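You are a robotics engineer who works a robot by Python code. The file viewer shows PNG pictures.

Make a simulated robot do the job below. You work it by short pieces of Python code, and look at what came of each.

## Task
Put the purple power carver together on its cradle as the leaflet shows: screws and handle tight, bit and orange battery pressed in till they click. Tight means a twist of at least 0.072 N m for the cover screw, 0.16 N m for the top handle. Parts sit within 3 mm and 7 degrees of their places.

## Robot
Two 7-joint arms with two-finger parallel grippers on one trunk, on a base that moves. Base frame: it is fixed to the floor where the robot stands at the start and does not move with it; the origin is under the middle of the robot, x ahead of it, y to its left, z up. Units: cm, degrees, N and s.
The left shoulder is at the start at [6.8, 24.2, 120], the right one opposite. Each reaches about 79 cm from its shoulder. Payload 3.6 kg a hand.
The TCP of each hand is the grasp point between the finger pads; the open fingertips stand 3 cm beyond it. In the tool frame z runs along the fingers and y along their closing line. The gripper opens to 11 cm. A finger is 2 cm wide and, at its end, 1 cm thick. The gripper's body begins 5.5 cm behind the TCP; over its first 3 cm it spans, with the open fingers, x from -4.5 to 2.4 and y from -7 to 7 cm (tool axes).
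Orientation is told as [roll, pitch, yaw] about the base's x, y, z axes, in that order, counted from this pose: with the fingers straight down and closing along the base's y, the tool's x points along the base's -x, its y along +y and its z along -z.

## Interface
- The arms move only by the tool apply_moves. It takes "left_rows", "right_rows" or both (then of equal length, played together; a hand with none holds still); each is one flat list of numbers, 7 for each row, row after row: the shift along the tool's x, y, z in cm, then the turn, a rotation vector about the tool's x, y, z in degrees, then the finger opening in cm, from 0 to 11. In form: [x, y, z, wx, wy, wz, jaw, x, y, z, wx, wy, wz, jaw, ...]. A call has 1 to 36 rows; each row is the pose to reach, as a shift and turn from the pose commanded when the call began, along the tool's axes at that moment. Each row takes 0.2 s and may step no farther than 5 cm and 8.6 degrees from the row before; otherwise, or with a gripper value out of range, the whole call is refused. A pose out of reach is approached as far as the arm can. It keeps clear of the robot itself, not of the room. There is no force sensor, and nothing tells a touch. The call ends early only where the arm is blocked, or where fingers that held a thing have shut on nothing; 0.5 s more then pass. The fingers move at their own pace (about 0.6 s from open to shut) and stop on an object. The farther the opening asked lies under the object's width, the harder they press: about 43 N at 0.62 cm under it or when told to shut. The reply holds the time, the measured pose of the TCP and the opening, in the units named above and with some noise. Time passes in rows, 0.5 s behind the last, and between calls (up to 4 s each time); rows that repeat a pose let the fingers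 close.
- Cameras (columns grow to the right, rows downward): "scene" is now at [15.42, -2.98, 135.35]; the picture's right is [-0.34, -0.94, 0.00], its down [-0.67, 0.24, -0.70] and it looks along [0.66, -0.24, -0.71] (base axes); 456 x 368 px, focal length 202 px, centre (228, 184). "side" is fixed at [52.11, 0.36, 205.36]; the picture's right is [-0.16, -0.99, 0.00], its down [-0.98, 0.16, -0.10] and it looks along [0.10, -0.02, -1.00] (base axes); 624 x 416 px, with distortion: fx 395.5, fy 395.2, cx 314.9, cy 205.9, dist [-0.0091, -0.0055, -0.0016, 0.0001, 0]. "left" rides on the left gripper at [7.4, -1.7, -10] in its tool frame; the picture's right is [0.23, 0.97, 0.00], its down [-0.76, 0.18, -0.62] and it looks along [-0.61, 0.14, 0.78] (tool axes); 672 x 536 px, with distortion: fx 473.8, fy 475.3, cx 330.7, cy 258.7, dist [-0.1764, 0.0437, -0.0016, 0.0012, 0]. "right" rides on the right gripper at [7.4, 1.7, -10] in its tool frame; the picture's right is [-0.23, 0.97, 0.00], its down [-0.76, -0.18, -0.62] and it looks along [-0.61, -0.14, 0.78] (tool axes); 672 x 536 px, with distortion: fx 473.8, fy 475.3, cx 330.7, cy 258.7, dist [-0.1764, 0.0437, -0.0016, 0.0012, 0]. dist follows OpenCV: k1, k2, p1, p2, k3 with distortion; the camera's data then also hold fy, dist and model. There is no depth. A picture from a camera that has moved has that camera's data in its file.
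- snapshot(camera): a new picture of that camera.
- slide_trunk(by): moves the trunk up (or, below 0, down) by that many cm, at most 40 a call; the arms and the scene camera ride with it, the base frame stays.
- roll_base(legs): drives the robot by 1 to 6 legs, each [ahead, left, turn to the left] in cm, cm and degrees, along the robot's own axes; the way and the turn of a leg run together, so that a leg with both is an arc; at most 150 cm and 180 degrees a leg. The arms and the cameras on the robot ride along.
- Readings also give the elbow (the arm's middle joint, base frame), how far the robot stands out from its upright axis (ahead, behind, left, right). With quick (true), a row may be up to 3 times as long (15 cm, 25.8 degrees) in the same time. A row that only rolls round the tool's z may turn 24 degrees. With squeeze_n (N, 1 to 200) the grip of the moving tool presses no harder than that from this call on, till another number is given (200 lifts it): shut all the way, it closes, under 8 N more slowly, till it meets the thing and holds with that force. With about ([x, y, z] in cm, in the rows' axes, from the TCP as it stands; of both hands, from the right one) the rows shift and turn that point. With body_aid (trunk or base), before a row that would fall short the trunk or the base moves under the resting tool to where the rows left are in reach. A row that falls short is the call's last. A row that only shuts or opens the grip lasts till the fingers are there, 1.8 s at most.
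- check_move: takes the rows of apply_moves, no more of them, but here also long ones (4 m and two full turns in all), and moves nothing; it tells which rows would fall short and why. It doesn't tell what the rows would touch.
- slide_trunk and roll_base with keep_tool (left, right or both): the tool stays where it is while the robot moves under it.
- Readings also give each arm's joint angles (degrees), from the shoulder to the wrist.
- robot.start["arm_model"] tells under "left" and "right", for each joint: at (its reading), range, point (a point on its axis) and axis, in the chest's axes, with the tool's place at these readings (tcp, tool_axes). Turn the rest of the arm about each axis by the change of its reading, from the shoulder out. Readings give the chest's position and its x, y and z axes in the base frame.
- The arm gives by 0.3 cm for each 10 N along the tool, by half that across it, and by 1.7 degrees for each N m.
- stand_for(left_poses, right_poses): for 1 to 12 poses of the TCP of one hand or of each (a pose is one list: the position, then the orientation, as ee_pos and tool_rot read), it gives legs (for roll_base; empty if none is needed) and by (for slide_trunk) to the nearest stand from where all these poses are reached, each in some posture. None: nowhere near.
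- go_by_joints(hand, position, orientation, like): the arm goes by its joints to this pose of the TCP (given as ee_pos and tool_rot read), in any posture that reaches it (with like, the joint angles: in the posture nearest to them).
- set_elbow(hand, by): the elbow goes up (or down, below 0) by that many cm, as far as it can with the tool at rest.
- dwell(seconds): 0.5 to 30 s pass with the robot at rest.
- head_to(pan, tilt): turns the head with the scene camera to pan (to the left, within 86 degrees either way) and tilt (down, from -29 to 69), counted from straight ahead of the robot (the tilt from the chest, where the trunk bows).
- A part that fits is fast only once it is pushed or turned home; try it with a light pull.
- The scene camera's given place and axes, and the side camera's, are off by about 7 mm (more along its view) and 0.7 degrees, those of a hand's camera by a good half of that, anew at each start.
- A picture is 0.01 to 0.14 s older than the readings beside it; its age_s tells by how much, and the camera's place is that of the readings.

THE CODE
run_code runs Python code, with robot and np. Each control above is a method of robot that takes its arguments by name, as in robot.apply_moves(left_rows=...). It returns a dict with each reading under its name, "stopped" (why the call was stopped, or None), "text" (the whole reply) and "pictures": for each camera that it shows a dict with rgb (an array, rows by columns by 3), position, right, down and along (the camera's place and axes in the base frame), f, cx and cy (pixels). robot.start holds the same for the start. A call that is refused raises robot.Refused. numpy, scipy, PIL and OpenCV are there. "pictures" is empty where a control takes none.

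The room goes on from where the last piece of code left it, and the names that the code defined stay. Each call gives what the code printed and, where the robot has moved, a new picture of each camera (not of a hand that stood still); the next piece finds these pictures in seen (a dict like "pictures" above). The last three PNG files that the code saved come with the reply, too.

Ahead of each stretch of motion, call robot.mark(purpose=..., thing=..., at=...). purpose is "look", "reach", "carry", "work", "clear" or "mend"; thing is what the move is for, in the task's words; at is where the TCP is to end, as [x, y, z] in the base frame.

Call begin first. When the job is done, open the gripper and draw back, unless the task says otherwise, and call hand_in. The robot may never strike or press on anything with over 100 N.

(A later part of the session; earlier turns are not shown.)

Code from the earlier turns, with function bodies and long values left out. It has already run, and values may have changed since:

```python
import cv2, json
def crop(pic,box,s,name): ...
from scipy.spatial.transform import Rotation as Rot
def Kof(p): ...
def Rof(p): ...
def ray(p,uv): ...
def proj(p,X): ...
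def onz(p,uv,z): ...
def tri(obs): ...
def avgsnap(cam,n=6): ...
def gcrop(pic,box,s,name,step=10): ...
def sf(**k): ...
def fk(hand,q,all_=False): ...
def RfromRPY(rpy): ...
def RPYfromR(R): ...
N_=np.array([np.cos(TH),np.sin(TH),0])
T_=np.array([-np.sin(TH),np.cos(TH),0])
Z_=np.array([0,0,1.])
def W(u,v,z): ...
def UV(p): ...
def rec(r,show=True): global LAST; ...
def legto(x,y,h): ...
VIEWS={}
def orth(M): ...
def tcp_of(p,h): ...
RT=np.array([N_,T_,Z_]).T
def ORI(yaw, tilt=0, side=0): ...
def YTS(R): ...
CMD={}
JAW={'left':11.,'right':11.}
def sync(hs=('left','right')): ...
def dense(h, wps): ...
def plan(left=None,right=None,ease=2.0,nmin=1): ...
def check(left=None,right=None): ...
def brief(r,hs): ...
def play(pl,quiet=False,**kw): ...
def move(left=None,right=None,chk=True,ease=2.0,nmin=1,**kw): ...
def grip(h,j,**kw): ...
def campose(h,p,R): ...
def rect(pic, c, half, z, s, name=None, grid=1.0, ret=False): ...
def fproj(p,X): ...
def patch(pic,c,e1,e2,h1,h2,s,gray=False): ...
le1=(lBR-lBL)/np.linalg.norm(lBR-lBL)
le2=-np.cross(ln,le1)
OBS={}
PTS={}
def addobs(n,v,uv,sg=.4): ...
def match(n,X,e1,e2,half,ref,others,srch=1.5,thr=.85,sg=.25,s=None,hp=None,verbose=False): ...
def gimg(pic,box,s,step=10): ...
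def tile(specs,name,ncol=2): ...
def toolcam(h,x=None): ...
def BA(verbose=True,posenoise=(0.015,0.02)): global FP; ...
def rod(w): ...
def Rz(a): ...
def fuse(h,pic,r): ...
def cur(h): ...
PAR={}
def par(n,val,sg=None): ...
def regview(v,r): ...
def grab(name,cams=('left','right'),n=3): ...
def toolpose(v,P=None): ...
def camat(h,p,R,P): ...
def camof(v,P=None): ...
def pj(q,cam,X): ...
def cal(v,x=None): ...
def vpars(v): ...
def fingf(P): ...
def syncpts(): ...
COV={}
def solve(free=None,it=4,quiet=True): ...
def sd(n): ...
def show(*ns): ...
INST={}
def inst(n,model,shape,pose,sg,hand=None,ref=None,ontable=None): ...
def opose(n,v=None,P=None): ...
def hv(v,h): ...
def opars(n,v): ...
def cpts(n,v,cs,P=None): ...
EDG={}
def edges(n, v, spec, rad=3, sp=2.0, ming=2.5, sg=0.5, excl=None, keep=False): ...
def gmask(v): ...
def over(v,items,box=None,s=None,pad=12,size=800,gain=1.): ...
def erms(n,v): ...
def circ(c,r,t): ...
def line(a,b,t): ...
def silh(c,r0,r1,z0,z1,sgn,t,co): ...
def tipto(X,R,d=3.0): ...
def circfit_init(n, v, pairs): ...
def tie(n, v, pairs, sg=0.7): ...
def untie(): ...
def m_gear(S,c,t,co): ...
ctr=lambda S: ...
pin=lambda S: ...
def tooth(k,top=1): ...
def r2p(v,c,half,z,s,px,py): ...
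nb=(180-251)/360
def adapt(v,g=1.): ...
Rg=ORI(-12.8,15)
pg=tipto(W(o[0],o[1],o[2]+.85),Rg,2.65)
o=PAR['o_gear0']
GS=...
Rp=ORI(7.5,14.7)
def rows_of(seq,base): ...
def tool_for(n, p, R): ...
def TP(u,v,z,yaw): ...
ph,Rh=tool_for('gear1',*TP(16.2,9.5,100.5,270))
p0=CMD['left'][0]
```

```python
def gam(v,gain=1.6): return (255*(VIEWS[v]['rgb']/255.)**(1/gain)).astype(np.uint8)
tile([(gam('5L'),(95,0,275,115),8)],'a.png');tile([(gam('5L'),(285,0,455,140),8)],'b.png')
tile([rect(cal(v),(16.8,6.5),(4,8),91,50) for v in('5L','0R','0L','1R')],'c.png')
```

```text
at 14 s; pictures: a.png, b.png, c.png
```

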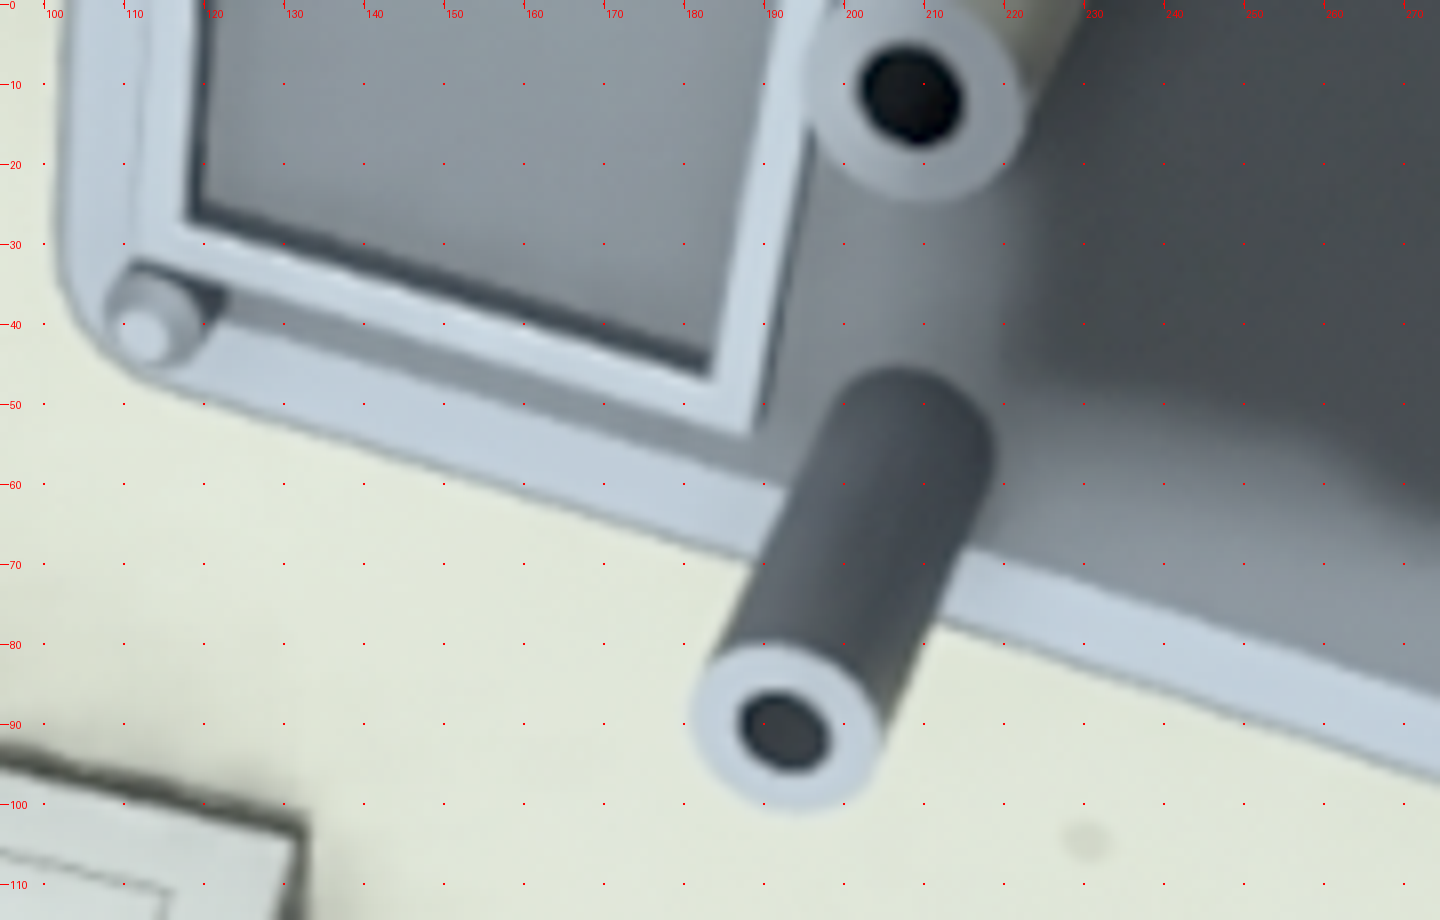

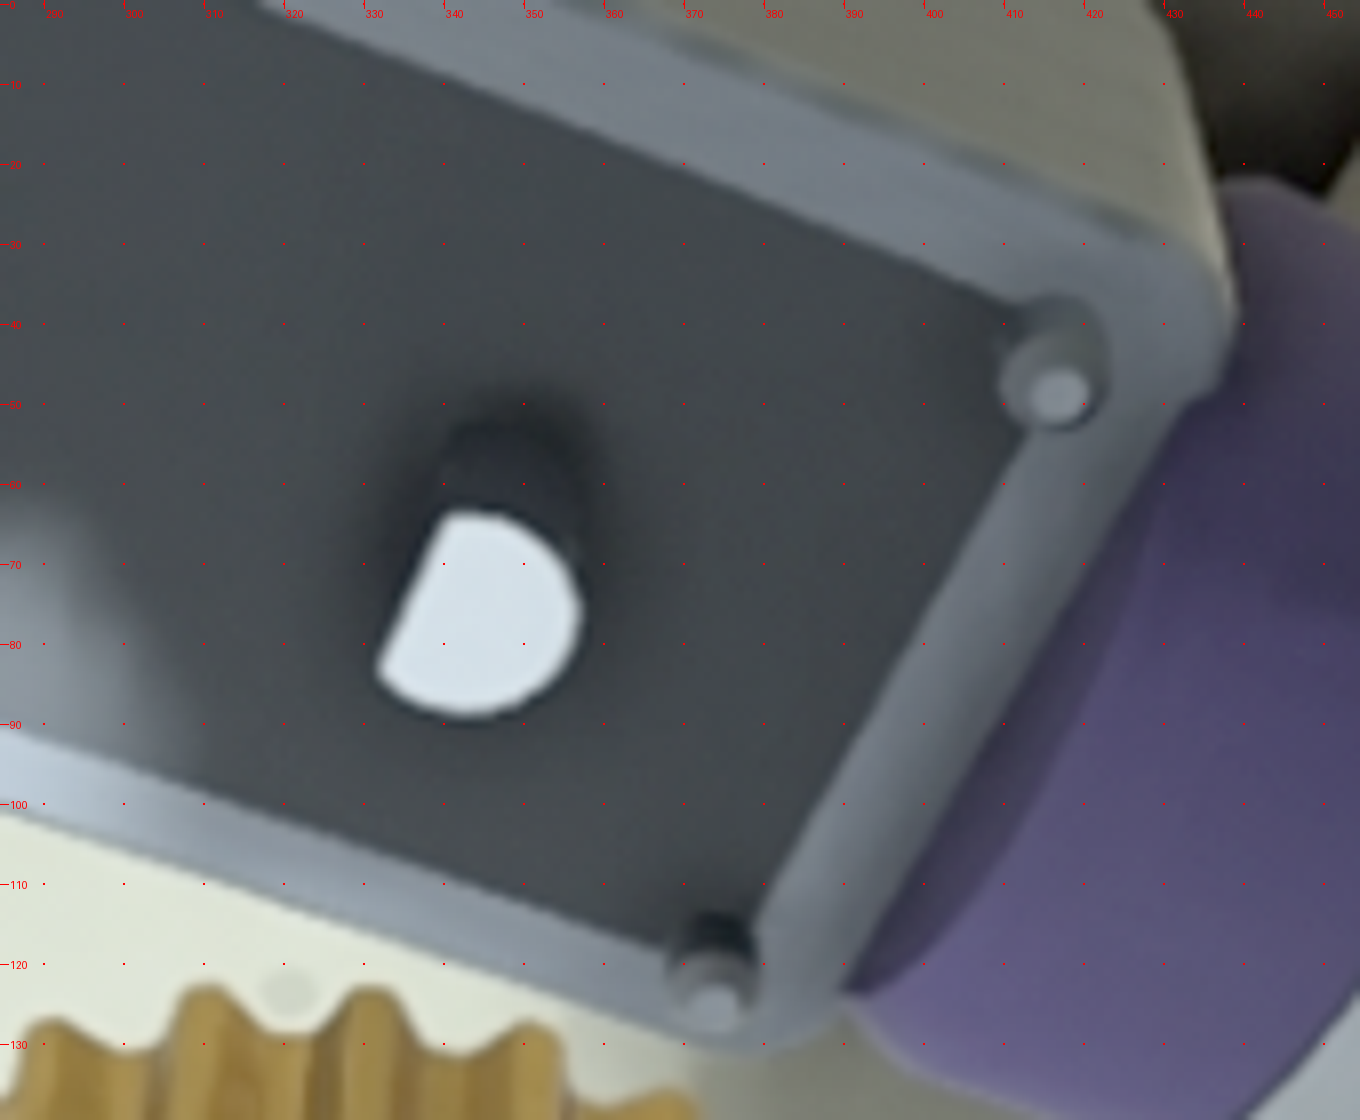

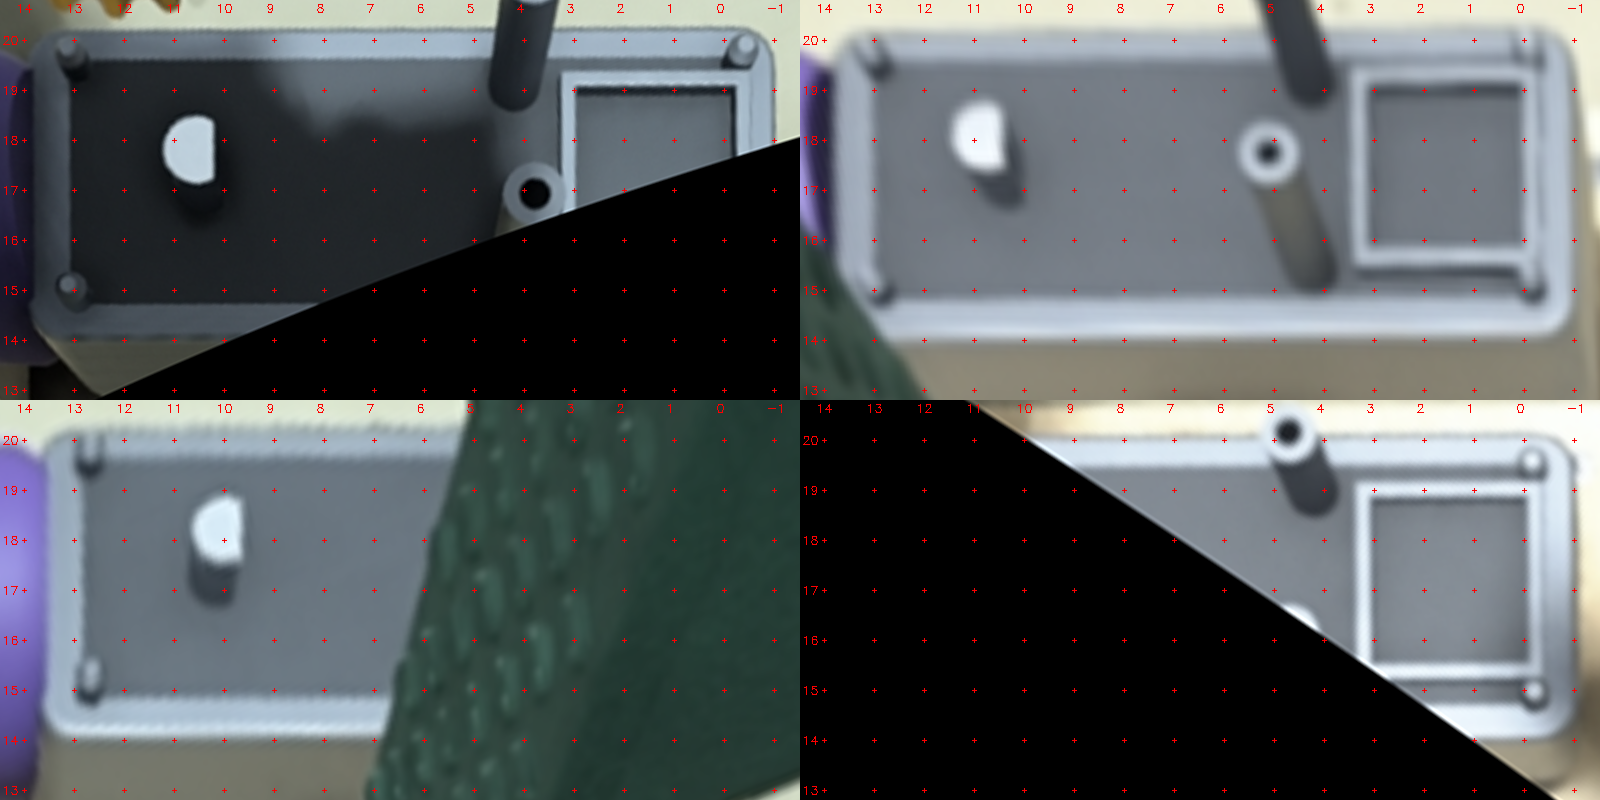

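```python
def rectc(x0,x1,w,z,k,t):
    P_=[(x1,-w,z),(x1,w,z),(x0,w,z),(x0,-w,z)];return line(P_[k],P_[(k+1)%4],t)  # 0:+x side,1:+y side,2:-x side,3:-y side
def m_body(S,c,t,co):
    sr,sf_,sh,ix0,ix1,iw,px,py,pr,phr,phh,sa,sb,sw,fw,fh,d0,d1,dy,dr,dh=S
    if c=='shaft': return circ((0,0,sh),sr,t)
    if c=='sflat': k=np.sqrt(sr**2-sf_**2);return line((sf_,-k,sh),(sf_,k,sh),t)
    if c[:3]=='inl': return rectc(ix0,ix1,iw,0,int(c[3]),t)
    if c[:3]=='sin': return rectc(sa,sb,sw,fh,int(c[3]),t)
    if c[:3]=='sib': return rectc(sa,sb,sw,0,int(c[3]),t)
    if c[:3]=='sou': return rectc(sa-fw,sb+fw,sw+fw,fh,int(c[3]),t)
    if c[0]=='p':
        y=py if c[1]=='F' else -py
        if c[2]=='t': return circ((px,y,phh),pr,t)
        if c[2]=='h': return circ((px,y,phh),phr,t)
        if c[2]=='b': return circ((px,y,0),pr,t)
        return silh((px,y),pr,pr,0,phh,1 if c[2]=='+' else -1,t,co)
    if c[0]=='d': return circ((d0 if c[1]=='0' else d1,dy if c[2]=='F' else -dy,dh),dr,t)
par('s_body',[.6,.3,1.45,-2.7,10.6,2.42,6.15,1.83,.5,.25,3.3,7.25,10.45,1.65,.25,.3,-2.55,10.5,2.28,.15,.7],.4)
inst('body',m_body,'s_body',[17.1,10.35,91.1,270],[1,1,1,3,1e-4,1e-4])
pF=lambda S:(S[6],S[7],S[10]);pN=lambda S:(S[6],-S[7],S[10]);shc=lambda S:(0,0,S[2])
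dw=lambda i,sg:(lambda S:(S[16+i],sg*S[18],S[20]))
tie('body','5L',[(pF,(192.6,91)),(pN,(208.4,11.4)),(shc,(343,76.2)),(dw(0,-1),(416.7,48.8)),(dw(0,1),(373.7,125.3)),(dw(1,1),(112.3,41.5)),(lambda S:(S[12],S[13],S[15]),(117.5,27.2)),(lambda S:(S[11],S[13],S[15]),(183.5,47.3)),(lambda S:(S[11]-S[14],S[13]+S[14],S[15]),(188.5,54.3))])
tie('body','0R',[(pF,(447.3,281.8)),(pN,(451.7,253.3)),(shc,(502.3,254.2)),(lambda S:(S[11]-S[14],-S[13]-S[14],S[15]),(438.3,236.5))])
tie('body','0L',[(shc,(154,245))]);tie('body','1R',[(pF,OBS[('postF','1R')][0])])
for k in [k for k in OBS if k[0] in('postN','postF','shaftc')]: del OBS[k]
for n in [n for n in PTS if n.startswith('tab')]: print(match(n,PAR['p_'+n],N_,T_,.5,'1L',['5L'],srch=.6,thr=.8,hp=.6,sg=.35),end='')
def rematch(views,thr=.88):
    for n in [n for n in PTS if n.startswith(('leaf','tab'))]:
        ref='1R' if n.startswith('leafb') else '2R' if n.startswith('leaf') else '1L'
        if (n,ref) not in OBS or 'p_'+n not in PAR: continue
        o,d=ray(cal(ref),OBS[(n,ref)][0]);X=o+d*((PAR['p_'+n]-o)@d)
        if n.startswith('leaf'): g_=match(n,X,le1,le2,1.05,ref,views,srch=.5,thr=thr,sg=.3)
        else: g_=match(n,X,N_,T_,.5,ref,views,srch=.5,thr=.8,hp=.6,sg=.45)
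        if g_: print(n,g_,end=' ')
    print();syncpts()
rematch(['5L']);solve(it=6)
BS=[('shaft',.2,.8),('sflat',.15,.85),('inl1',.42,.93),('inl2',.12,.88),('inl3',.07,.6),'pFt','pFh','pNt','pNh',('pF+',.1,.9),('pF-',.1,.9),('pFb',.62,.88)]+[('sin%d'%k,.1,.9) for k in range(4)]+[('sou%d'%k,.2,.85) for k in(1,2)]
for rad in(2,1.3):
    edges('body','5L',BS+['d0N','d0F','d1F',('sib1',.1,.9)],rad=rad)
    for v in('0R','1R','1L','0L'): edges('body',v,BS,rad=rad*.8,sg=.7)
    edges('gear1','5L',GS,rad=rad)
    untie();solve()
show('s_body','o_body','o_gear1','table','cal_left','cal_right','dv_5L');print([erms('body',v) for v in('5L','0R','1R','1L','0L')],erms('gear1','5L'),erms('gear1','4L'))
tile([over('5L',['body'],size=1400,gain=1.5)],'a.png');tile([over(v,['body'],size=700) for v in('0R','1R','1L','0L')],'b.png')
```

```text
[][][][][][]['5L'][]leaf16 ['5L'] leafb0 ['5L'] leafb1 ['5L'] tab6 ['5L'] 
s_body [ 0.62   0.312  1.08  -2.701 10.599  2.395  6.002  1.85   0.516  0.253  2.957  7.147 10.252  1.648  0.27   0.307 -2.565 10.352  2.255  0.148  0.581] sd [0.008 0.014 0.012 0.013 0.4   0.004 0.015 0.004 0.002 0.003 0.01  0.016 0.02  0.006 0.005 0.009 0.016 0.023 0.008 0.005 0.013]
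o_body [ 16.904  10.19   91.418 270.322   0.      0.   ] sd [0.042 0.026 0.057 0.056 0.    0.   ]
o_gear1 [ 57.023  24.526  83.888 248.881   0.013   0.248] sd [0.062 0.041 0.058 0.087 0.1   0.099]
table [83.965] sd [0.065]
cal_left [ 0.239 -0.179  0.293 -0.073  0.127  0.153] sd [0.015 0.025 0.056 0.053 0.049 0.044]
cal_right [-0.092 -0.086 -0.414 -0.108 -0.266 -0.158] sd [0.02  0.027 0.054 0.064 0.059 0.048]
dv_5L [-0.01  -0.058 -0.036 -0.014  0.002  0.031] sd [0.024 0.023 0.028 0.041 0.044 0.039]
['body/5L n=469 med=0.10', 'body/0R n=210 med=0.10', 'body/1R n=160 med=0.08', 'body/1L n=142 med=0.05', 'body/0L n=76 med=0.05'] gear1/5L n=311 med=0.29 gear1/4L n=302 med=0.22
at 14 s; pictures: a.png, b.png
```

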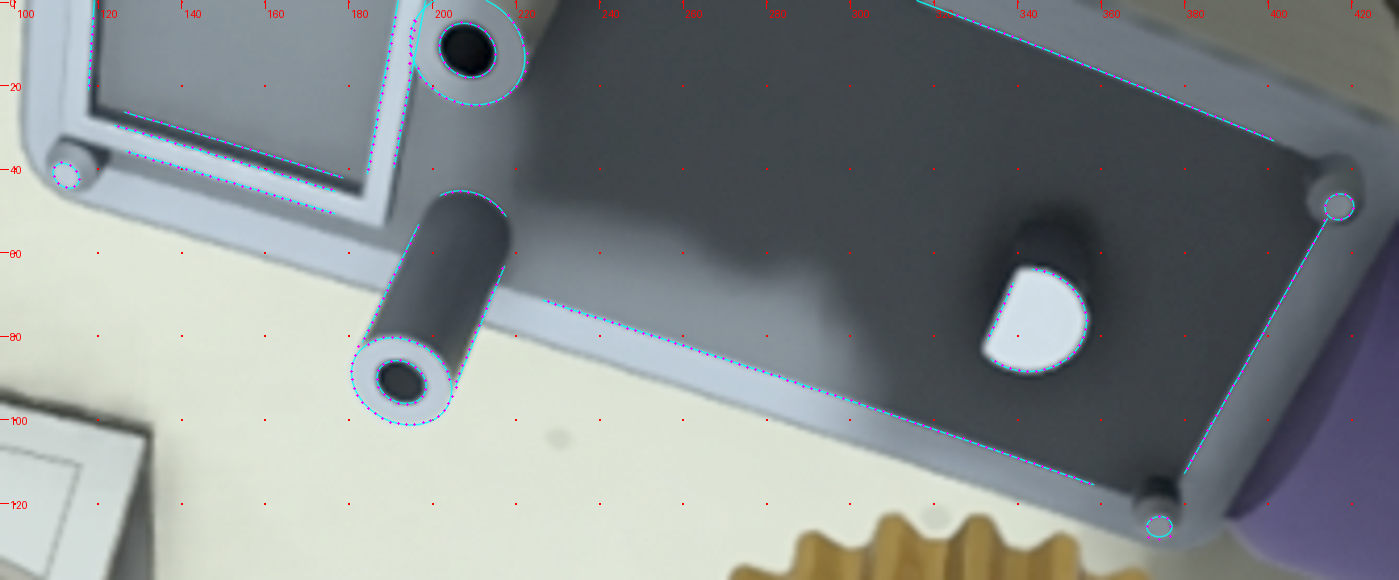

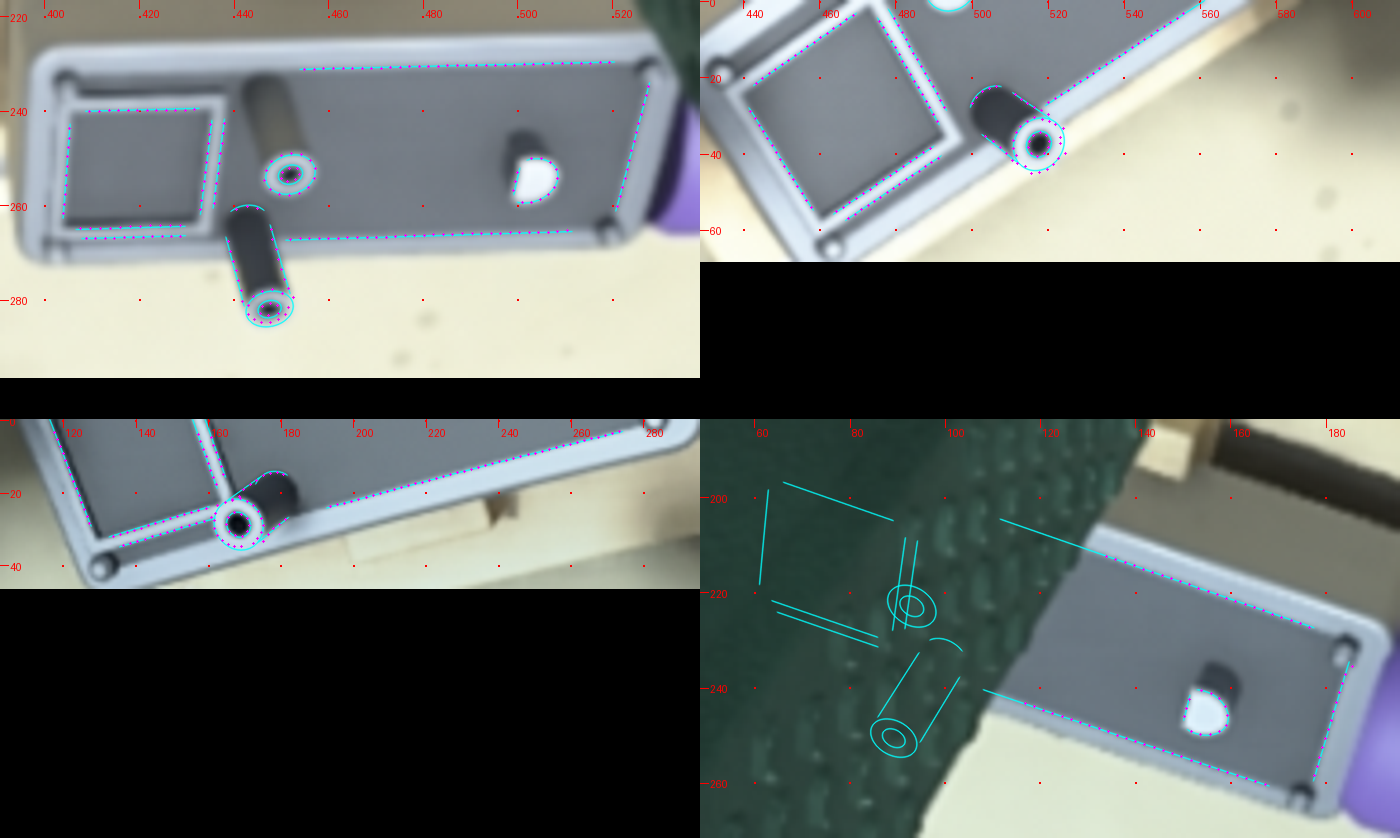

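```python
# housing height from its two outlines
ds=[]
for uv in[(222,278.5),(238,233.5)]:
    o_,d_=ray(cal('0L'),uv);o_=UV(o_);d_=RT.T@d_;n_=np.array([-d_[2],d_[0]]);n_/=np.linalg.norm(n_);ds.append((n_,n_@o_[[0,2]]))
A=np.array([[ds[0][0][1],1],[ds[1][0][1],-1]]);b=np.array([ds[0][1]-ds[0][0][0]*16.86,ds[1][1]-ds[1][0][0]*16.86]);zc,rr=np.linalg.solve(A,b);print('housing',zc,rr,zc+rr)
def BP(x,y,z,yaw=0,of='body'):
    p,R=opose(of);return p+R@np.array([x,y,z],float),R@Rz(yaw)
def pose6(p,R):
    M=RT.T@R;zc=M[:,2];ax=np.cross([0,0,1],zc);n=np.linalg.norm(ax);w=np.degrees(ax/n*np.arctan2(n,zc[2])) if n>1e-9 else np.zeros(3);Y=rod(w).T@M
    return np.r_[UV(p),np.degrees(np.arctan2(Y[1,0],Y[0,0]))%360,w[:2]]
def renew(new,old,v,sg=(.04,.04,.04,1,1,1),free=False):
    m,sh,h,ref=INST[old];inst(new,m,sh,pose6(*opose(old,v)),sg,None if free else h,None if free else hv(v,h) if h else None)
def hull(n,v,spec,dil=7):
    u=cpts(n,v,[(c if isinstance(c,str) else c[0],np.linspace(0,1,60)) for c in spec]);m=np.zeros(VIEWS[v]['rgb'].shape[:2],np.uint8)
    cv2.fillConvexPoly(m,cv2.convexHull(np.round(np.clip(u,-3000,3000)).astype(np.int32)),1);return cv2.dilate(m,np.ones((dil,dil)))>0
def rel(n,of='body',v=None,pr=True,pt=(0,0,0)):
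    def f():
        p,R=opose(n,v);pb,Rb=opose(of,v);M=Rb.T@R
        return np.r_[Rb.T@(p+R@np.array(pt,float)-pb),np.degrees(np.arctan2(M[1,0],M[0,0])),np.degrees(-M[1,2]),np.degrees(M[0,2])]
    r0=f();J=np.zeros((6,len(COV['C'])))
    for b in ['o_'+n,'o_'+of]+[k for k in PAR if k[:3]=='dv_' and v and k[3:] in(hv(v,'left'),hv(v,'right'),INST[n][3],INST[of][3])]:
        if b in COV['off']:
            for j in range(6): PAR[b][j]+=1e-4;J[:,COV['off'][b]+j]=(f()-r0)/1e-4;PAR[b][j]-=1e-4
    if pr:
        with np.printoptions(precision=3,suppress=True): print(n,'in',of,'xyz,yaw,rx,ry',r0,'sd',np.sqrt(np.diag(J@COV['C']@J.T)))
    return r0
adapt('5L')
ph,Rh=tool_for('gear1',*BP(0,0,1.42))
move(left=[dict(p=ph+2*Z_,R=Rh,v=3,b=2),dict(p=ph,R=Rh,v=1.5)])
grab('6',('left',))
renew('gear2','gear1','6L')
for rad in(3,1.5):
    edges('gear2','6L',GS,rad=rad);edges('body','6L',BS+['d0N','d0F','d1F','d1N',('sib1',.1,.9),('pN+',.1,.9),('pN-',.1,.9),('pNb',.55,.85),('sou3',.1,.8)],rad=rad,excl=hull('gear2','6L',GS));solve(['o_gear2','dv_6L'])
solve();rel('gear2');show('o_body','dv_6L');print(erms('gear2','6L'),erms('body','6L'))
tile([over('6L',['body','gear2'],size=1400,gain=1.5)],'a.png')
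```

```text
housing 90.17161749471981 2.619929640760345 92.79154713548016
check 6 rows: every row is in reach
t 15.8 stopped None chest z 120.4
  NOTE left joints allow a turn about the tool's z of [10.0, -250.0]
  left uvz [16.42  9.91 96.17] yts [ 8.74 14.81  0.25] err [ 0.16 -0.17  0.01] rerr [0.12 0.04 0.2 ] w 4.37 q [95.3, 12.3, -100.2, 130.2, -145.8, 119.0, -68.5] elbow [ 32.83  28.4  118.28]
gear2 in body xyz,yaw,rx,ry [ 0.23   0.182  1.431  0.094 -0.254  0.077] sd [0.015 0.027 0.029 0.081 0.103 0.1  ]
o_body [ 16.881  10.209  91.42  270.336   0.      0.   ] sd [0.032 0.022 0.037 0.048 0.    0.   ]
dv_6L [ 0.021 -0.049 -0.01  -0.021  0.009 -0.058] sd [0.02  0.018 0.02  0.035 0.039 0.036]
gear2/6L n=313 med=0.25 body/6L n=761 med=0.10
at 16 s; pictures: scene, left, side, a.png
```

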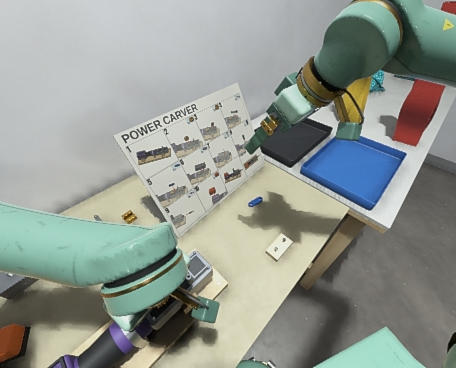

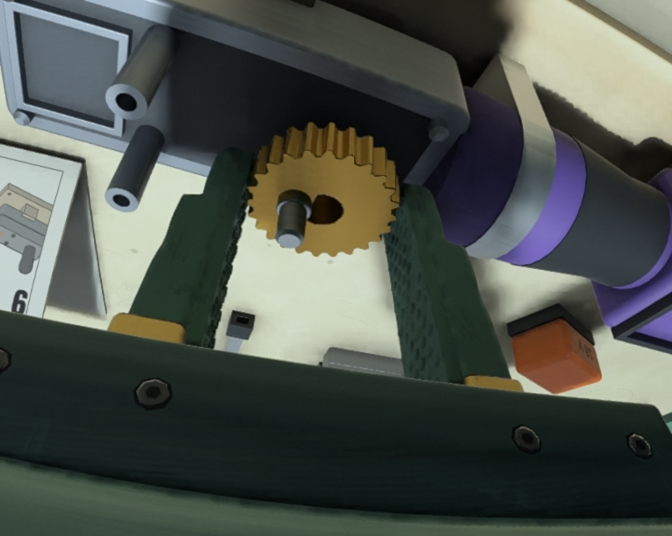

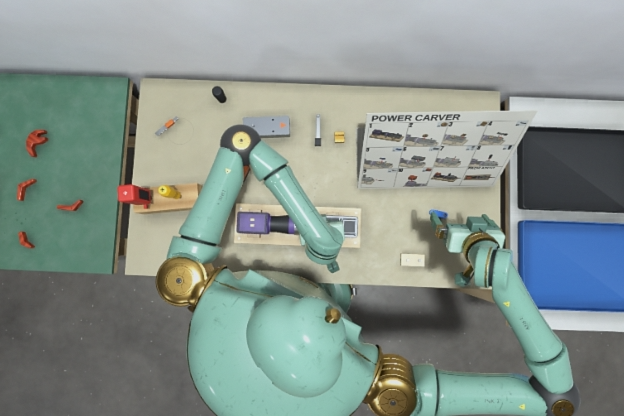

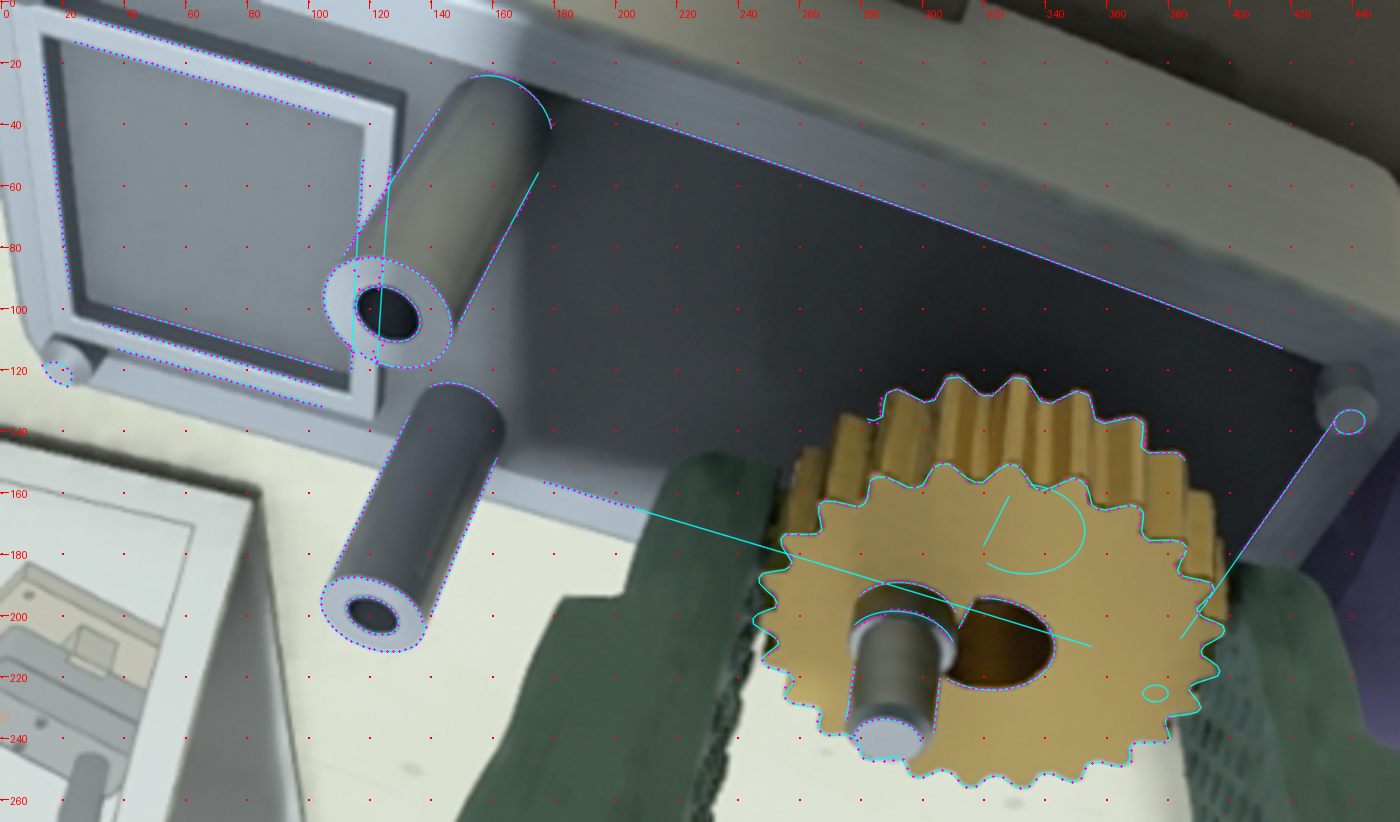

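```python
def m_hous(S,c,t,co):
    x,zc,r=S;a=2*np.pi*t
    if c=='arc': return np.stack([x+0*a,r*np.cos(a),zc+r*np.sin(a)],1)
    if c=='foot': return line((x,-2,0),(x,2,0),t)
def bpt(v,uv,axis,val,of='body'):
    p,R=opose(of,v);o,d=ray(cal(v),uv);o=R.T@(o-p);d=R.T@d;return o+d*(val-o[axis])/d[axis]
for uv in[(389.5,122.5),(410,87.5),(432,50.5)]: print(bpt('5L',uv,2,0))
tile([(gam('6L',2.0),(370,60,570,300),5),(gam('5L',2.0),(360,0,520,160),6)],'a.png')
def tpt(h,uv,axis,val):
    q=dict(VIEWS['0'+h[0].upper()]);o,Rc=camat(h,np.zeros(3),np.eye(3),PAR);q['position']=o;q['right'],q['down'],q['along']=Rc;o,d=ray(q,uv);return o+d*(val-o[axis])/d[axis]
tile([('5L',(120,130,280,330),5),('5L',(380,170,520,390),5)],'b.png')
```

```text
[-3.4   2.16  0.  ]
[-3.4  -0.08  0.  ]
[-3.4 -2.2  0. ]
at 16 s; pictures: a.png, b.png
```

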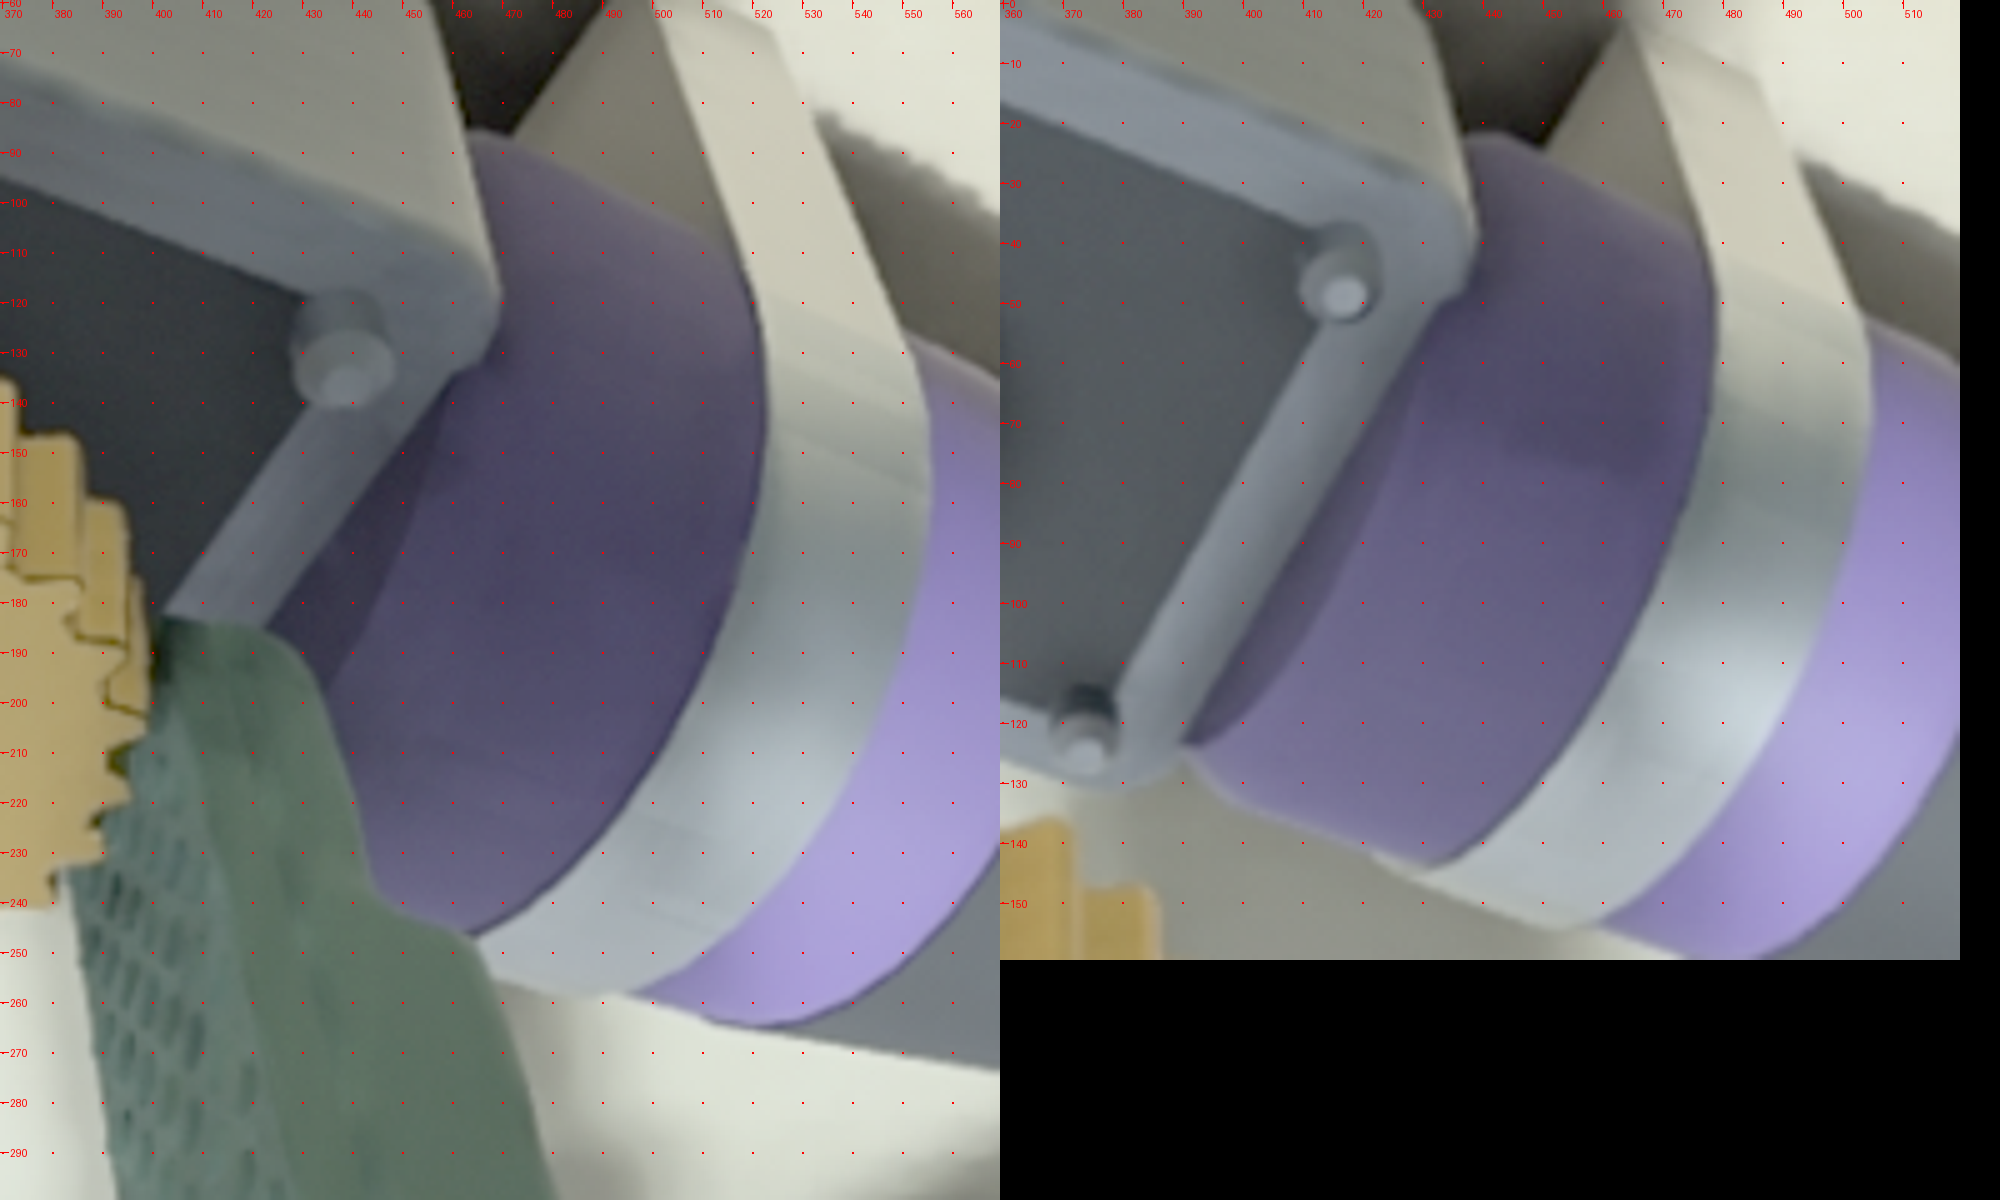

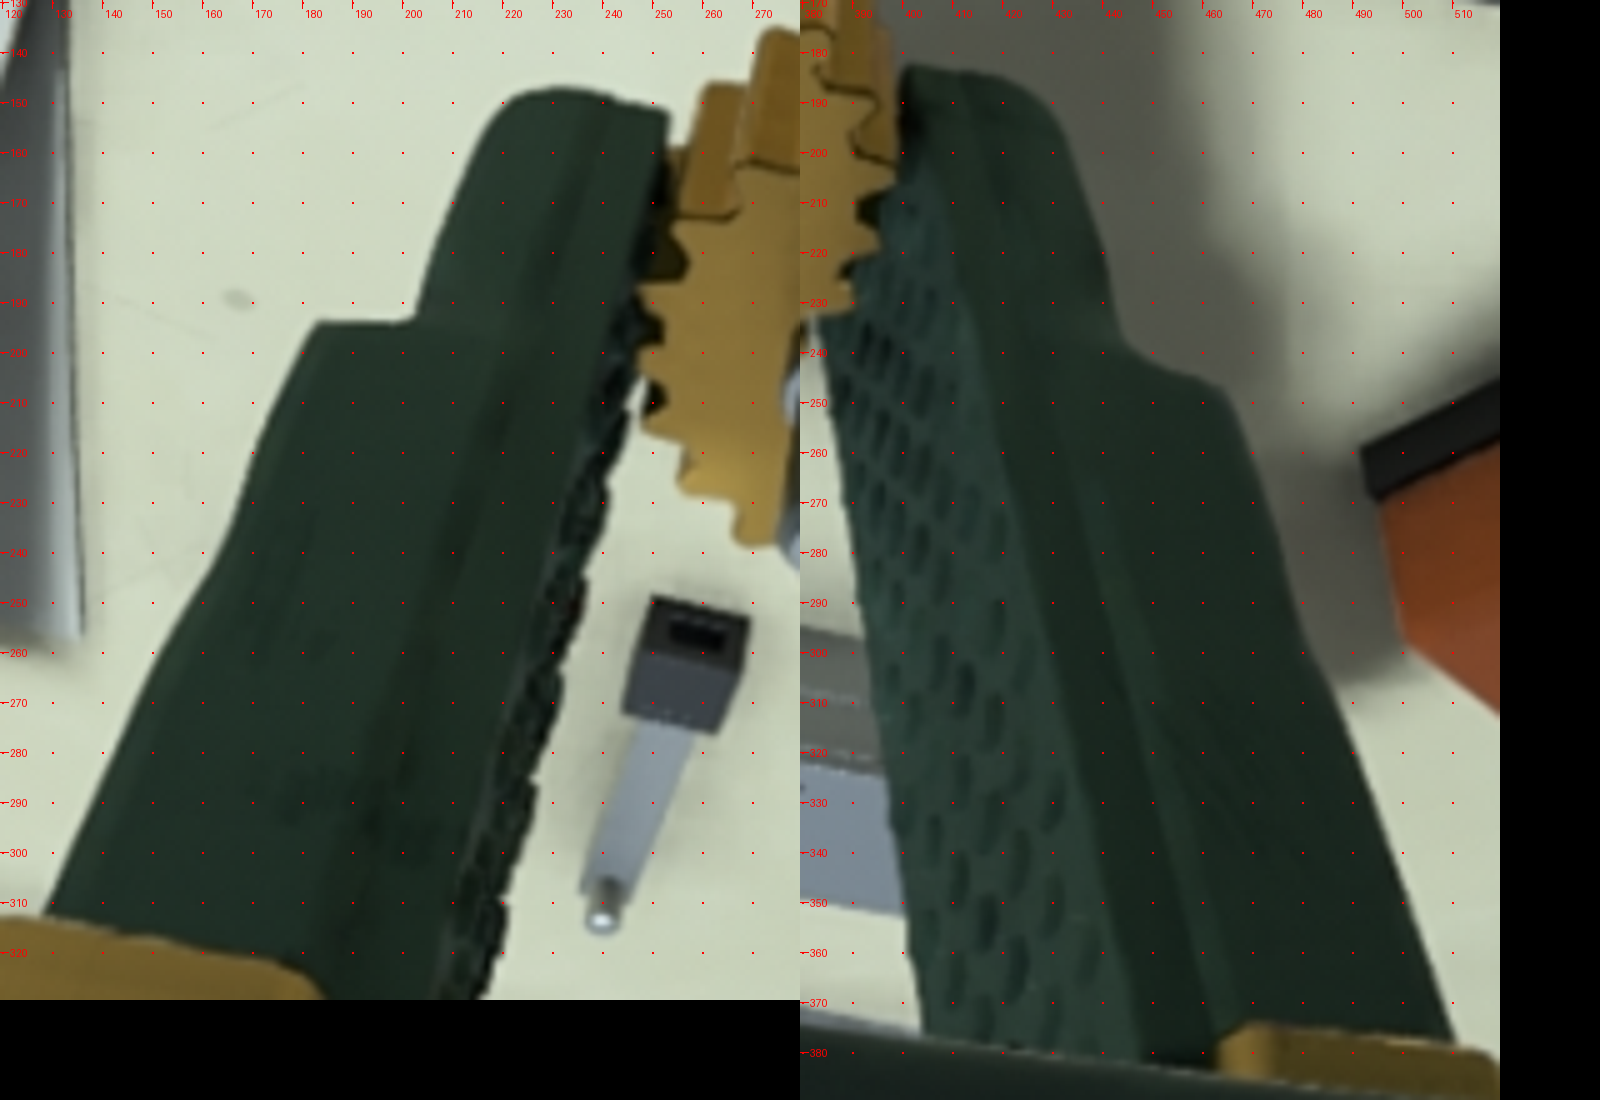

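```python
for uv in[(430,62),(425,78),(417,96),(408,110),(397,121)]: print(bpt('5L',uv,0,-3.4))
for uv in[(457,146),(449,170),(436,196)]: print(bpt('6L',uv,0,-3.4))
print('finger profile')
for uv in[(253.5,151.5),(232,146.8),(221,149.5),(214,160),(206,180),(202,193.5),(183,194),(172,215),(164,240),(150,265),(128,312)]: print(tpt('left',uv,0,.97)+[0,4.37/2,0])
for uv in[(400.5,182),(420,185.5),(430,193),(438,215),(444,238),(464,247),(480,298),(511,378)]: print(tpt('left',uv,0,.97)-[0,4.37/2,0])
p,R=tool_for('gear2',*BP(0,0,0));pb,Rb=opose('body')
for x in(1,0,-1):
    for y,z in((0,3),(.6,3),(.95,2.6),(1.0,1.3),(1.45,1.2)): print(x,y,z,Rb.T@(p+R@np.array([x,4.37/2+y,z])-pb))
```

```text
[-3.4  -1.92  0.55]
[-3.4  -1.36  1.06]
[-3.4  -0.56  1.37]
[-3.4   0.31  1.32]
[-3.4   1.4   0.82]
[-3.4  -2.01  0.32]
[-3.4  -1.42  0.85]
[-3.4  -0.54  1.23]
finger profile
[ 0.97 -0.08  3.  ]
[ 0.97 -0.73  3.03]
[ 0.97 -1.    2.73]
[ 0.97 -1.07  2.04]
[ 0.97 -1.05  0.92]
[ 0.97 -1.01  0.26]
[ 0.97 -1.44  0.09]
[ 0.97 -1.47 -0.84]
[ 0.97 -1.4  -1.78]
[ 0.97 -1.45 -2.62]
[ 0.97 -1.47 -3.94]
[0.97 0.06 2.98]
[0.97 0.71 3.03]
[0.97 0.97 2.69]
[0.97 1.   1.48]
[0.97 0.95 0.36]
[0.97 1.47 0.12]
[ 0.97  1.41 -1.84]
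[ 0.97  1.5  -4.13]
1 0 3 [-2.04 -1.13  0.15]
1 0.6 3 [-2.63 -1.22  0.15]
1 0.95 2.6 [-2.96 -1.37  0.54]
1 1.0 1.3 [-2.96 -1.71  1.79]
1 1.45 1.2 [-3.4  -1.8   1.89]
0 0 3 [-2.18 -0.18  0.41]
0 0.6 3 [-2.77 -0.26  0.41]
0 0.95 2.6 [-3.1  -0.42  0.8 ]
0 1.0 1.3 [-3.1  -0.76  2.05]
0 1.45 1.2 [-3.54 -0.85  2.15]
-1 0 3 [-2.31  0.78  0.67]
-1 0.6 3 [-2.91  0.69  0.67]
-1 0.95 2.6 [-3.24  0.54  1.06]
-1 1.0 1.3 [-3.24  0.2   2.31]
-1 1.45 1.2 [-3.68  0.11  2.41]
at 16 s; pictures: none, as the robot has not moved
```

```python
BS2=BS+['d0N','d0F','d1F','d1N',('sib1',.1,.9),('pN+',.1,.9),('pN-',.1,.9),('pNb',.55,.85),('sou3',.1,.8)]
CNT={'v':6}
def nv():
    CNT['v']+=1;return str(CNT['v'])
def meas(old,spec,h='left',bspec=None,others=(),full=True,pic=True,excl_more=(),rads=(3,1.5),sg=(.04,.04,.04,1,1,1),of='body'):
    k=nv();grab(k,(h,));v=k+h[0].upper();new=old.split('@')[0].rstrip('0123456789')+'@'+k;renew(new,old,v,sg)
    its=([('body',bspec or BS2)] if bspec!=[] else [])+list(others)
    for rad in rads:
        edges(new,v,spec,rad=rad);ex=hull(new,v,spec)
        for n_,s_ in its:
            e2=ex.copy()
            for a,b in excl_more:
                if a!=n_: e2|=hull(a,v,b)
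            edges(n_,v,s_,rad=rad,excl=e2)
        solve(['o_'+new,'dv_'+v])
    if full: solve(it=2)
    rel(new,of);print([erms(n_,v) for n_ in [new]+[a for a,b in its] if (n_,v) in EDG]);p,R=toolpose(v);print('tool-cmd',RT.T@(p-CMD[h][0]),'dv',PAR['dv_'+v])
    if pic: tile([over(v,[n_ for n_ in [new]+[a for a,b in its] if (n_,v) in EDG],size=1300,gain=1.5)],'a.png')
    return new,v
adapt('6L')
ph,Rh=tool_for('gear2',*BP(0,0,1.22))
move(left=[dict(p=ph,R=Rh,v=.3)],chk=False,ease=1)
G,v=meas('gear2',GS,pic=False)
```

```text
t 16.8 stopped None chest z 120.39
  NOTE left joints allow a turn about the tool's z of [10.0, -250.0]
  left uvz [16.28 10.14 95.95] yts [ 8.71 14.83  0.22] err [0.02 0.04 0.  ] rerr [0.08 0.22 0.12] w 4.37 q [95.1, 12.5, -100.6, 130.8, -146.2, 118.9, -68.0] elbow [ 32.67  28.65 118.33]
gear@7 in body xyz,yaw,rx,ry [-0.054  0.074  1.213  0.086 -0.303  0.077] sd [0.015 0.026 0.028 0.08  0.099 0.098]
['gear@7/7L n=312 med=0.24', 'body/7L n=756 med=0.10']
tool-cmd [ 0.08  0.05 -0.01] dv [ 0.06  0.   -0.01  0.01  0.03 -0.01]
at 17 s; pictures: scene, left, side
```

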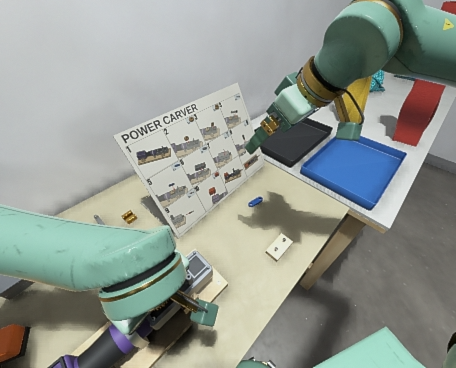

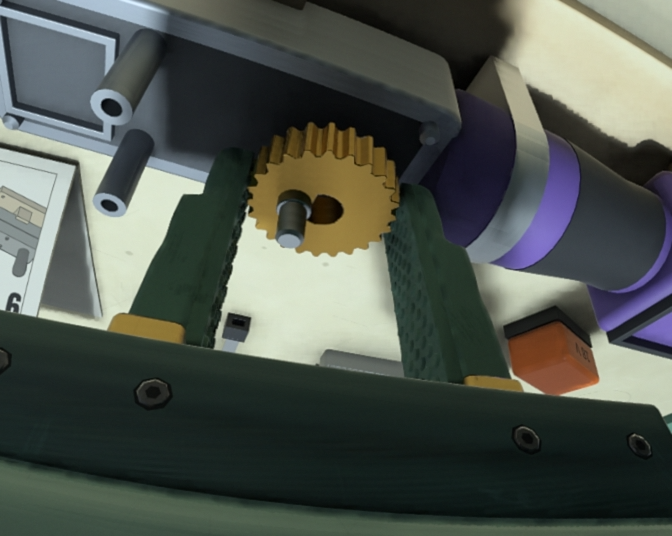

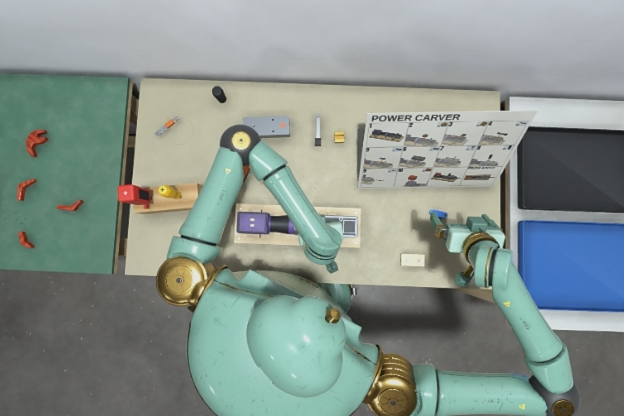

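```python
def nudge(h,steps,of='body',j=None,**kw):
    # steps: offsets (x,y,z[,yaw,rx,ry]) in the body's axes from the present command, one row each
    Rb=opose(of)[1] if of else RT;p0,R0_=CMD[h];piv=kw.pop('piv',None);piv=p0+R0_[:,2]*2.7 if piv is None else piv;seq=[]
    for s_ in steps:
        s_=np.r_[s_,np.zeros(6-len(s_))];D=rod(Rb@np.array([s_[4],s_[5],s_[3]]));seq.append((piv+D@(p0-piv)+Rb@s_[:3],D@R0_,JAW[h] if j is None else j))
    return play({h:seq},**kw)
nudge('left',[(.05,-.07,-.02),(.05,-.07,-.12),(.05,-.07,-.36)])
G,v=meas(G,GS,pic=False)
```

```text
t 18.2 stopped None chest z 120.39
  NOTE left joints allow a turn about the tool's z of [10.0, -250.0]
  left uvz [16.36 10.09 95.77] yts [ 8.71 14.73  0.04] err [0.17 0.04 0.18] rerr [-0.11  0.29  0.06] w 4.36 q [94.8, 12.6, -100.9, 130.8, -146.6, 118.5, -67.8] elbow [ 32.57  28.72 118.1 ]
gear@8 in body xyz,yaw,rx,ry [-0.02   0.031  0.958  0.003 -0.851 -0.066] sd [0.015 0.026 0.028 0.081 0.099 0.097]
['gear@8/8L n=312 med=0.23', 'body/8L n=620 med=0.11']
tool-cmd [0.13 0.07 0.12] dv [-0.04  0.04 -0.06  0.03  0.04  0.06]
at 18 s; pictures: scene, side
```

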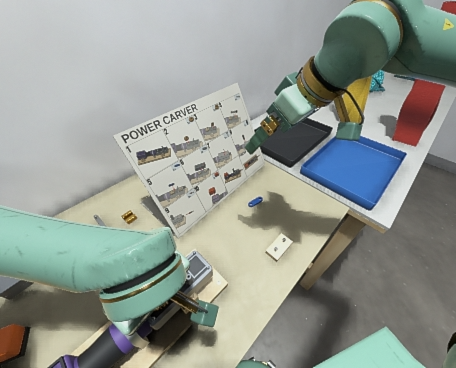

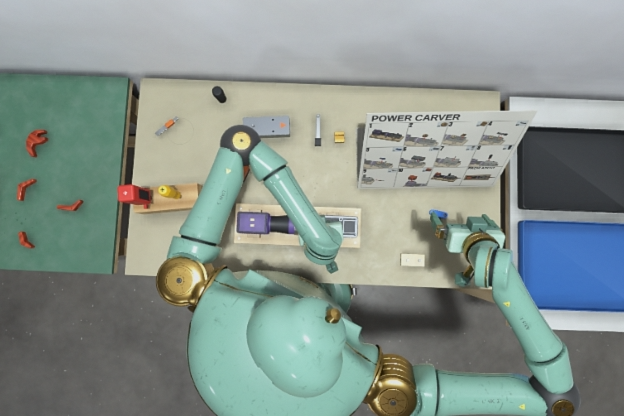

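```python
nudge('left',[(.01,-.05,.0),(.02,-.10,-.03),(.02,-.10,-.2)])
G,v=meas(G,GS,pic=True)
```

```text
t 19.0 stopped None chest z 120.39
  NOTE left joints allow a turn about the tool's z of [10.0, -250.0]
  left uvz [16.21 10.13 95.42] yts [ 8.75 14.9   0.2 ] err [0.12 0.1  0.04] rerr [0.06 0.15 0.15] w 4.36 q [94.5, 12.2, -101.4, 130.6, -147.0, 118.5, -67.4] elbow [ 32.71  28.1  117.65]
gear@9 in body xyz,yaw,rx,ry [-0.026 -0.042  0.64  -0.152 -0.651  0.137] sd [0.015 0.026 0.028 0.081 0.096 0.096]
['gear@9/9L n=308 med=0.23', 'body/9L n=735 med=0.09']
tool-cmd [0.13 0.08 0.01] dv [ 0.01 -0.01 -0.03 -0.02  0.   -0.05]
at 19 s; pictures: scene, left, side, a.png
```

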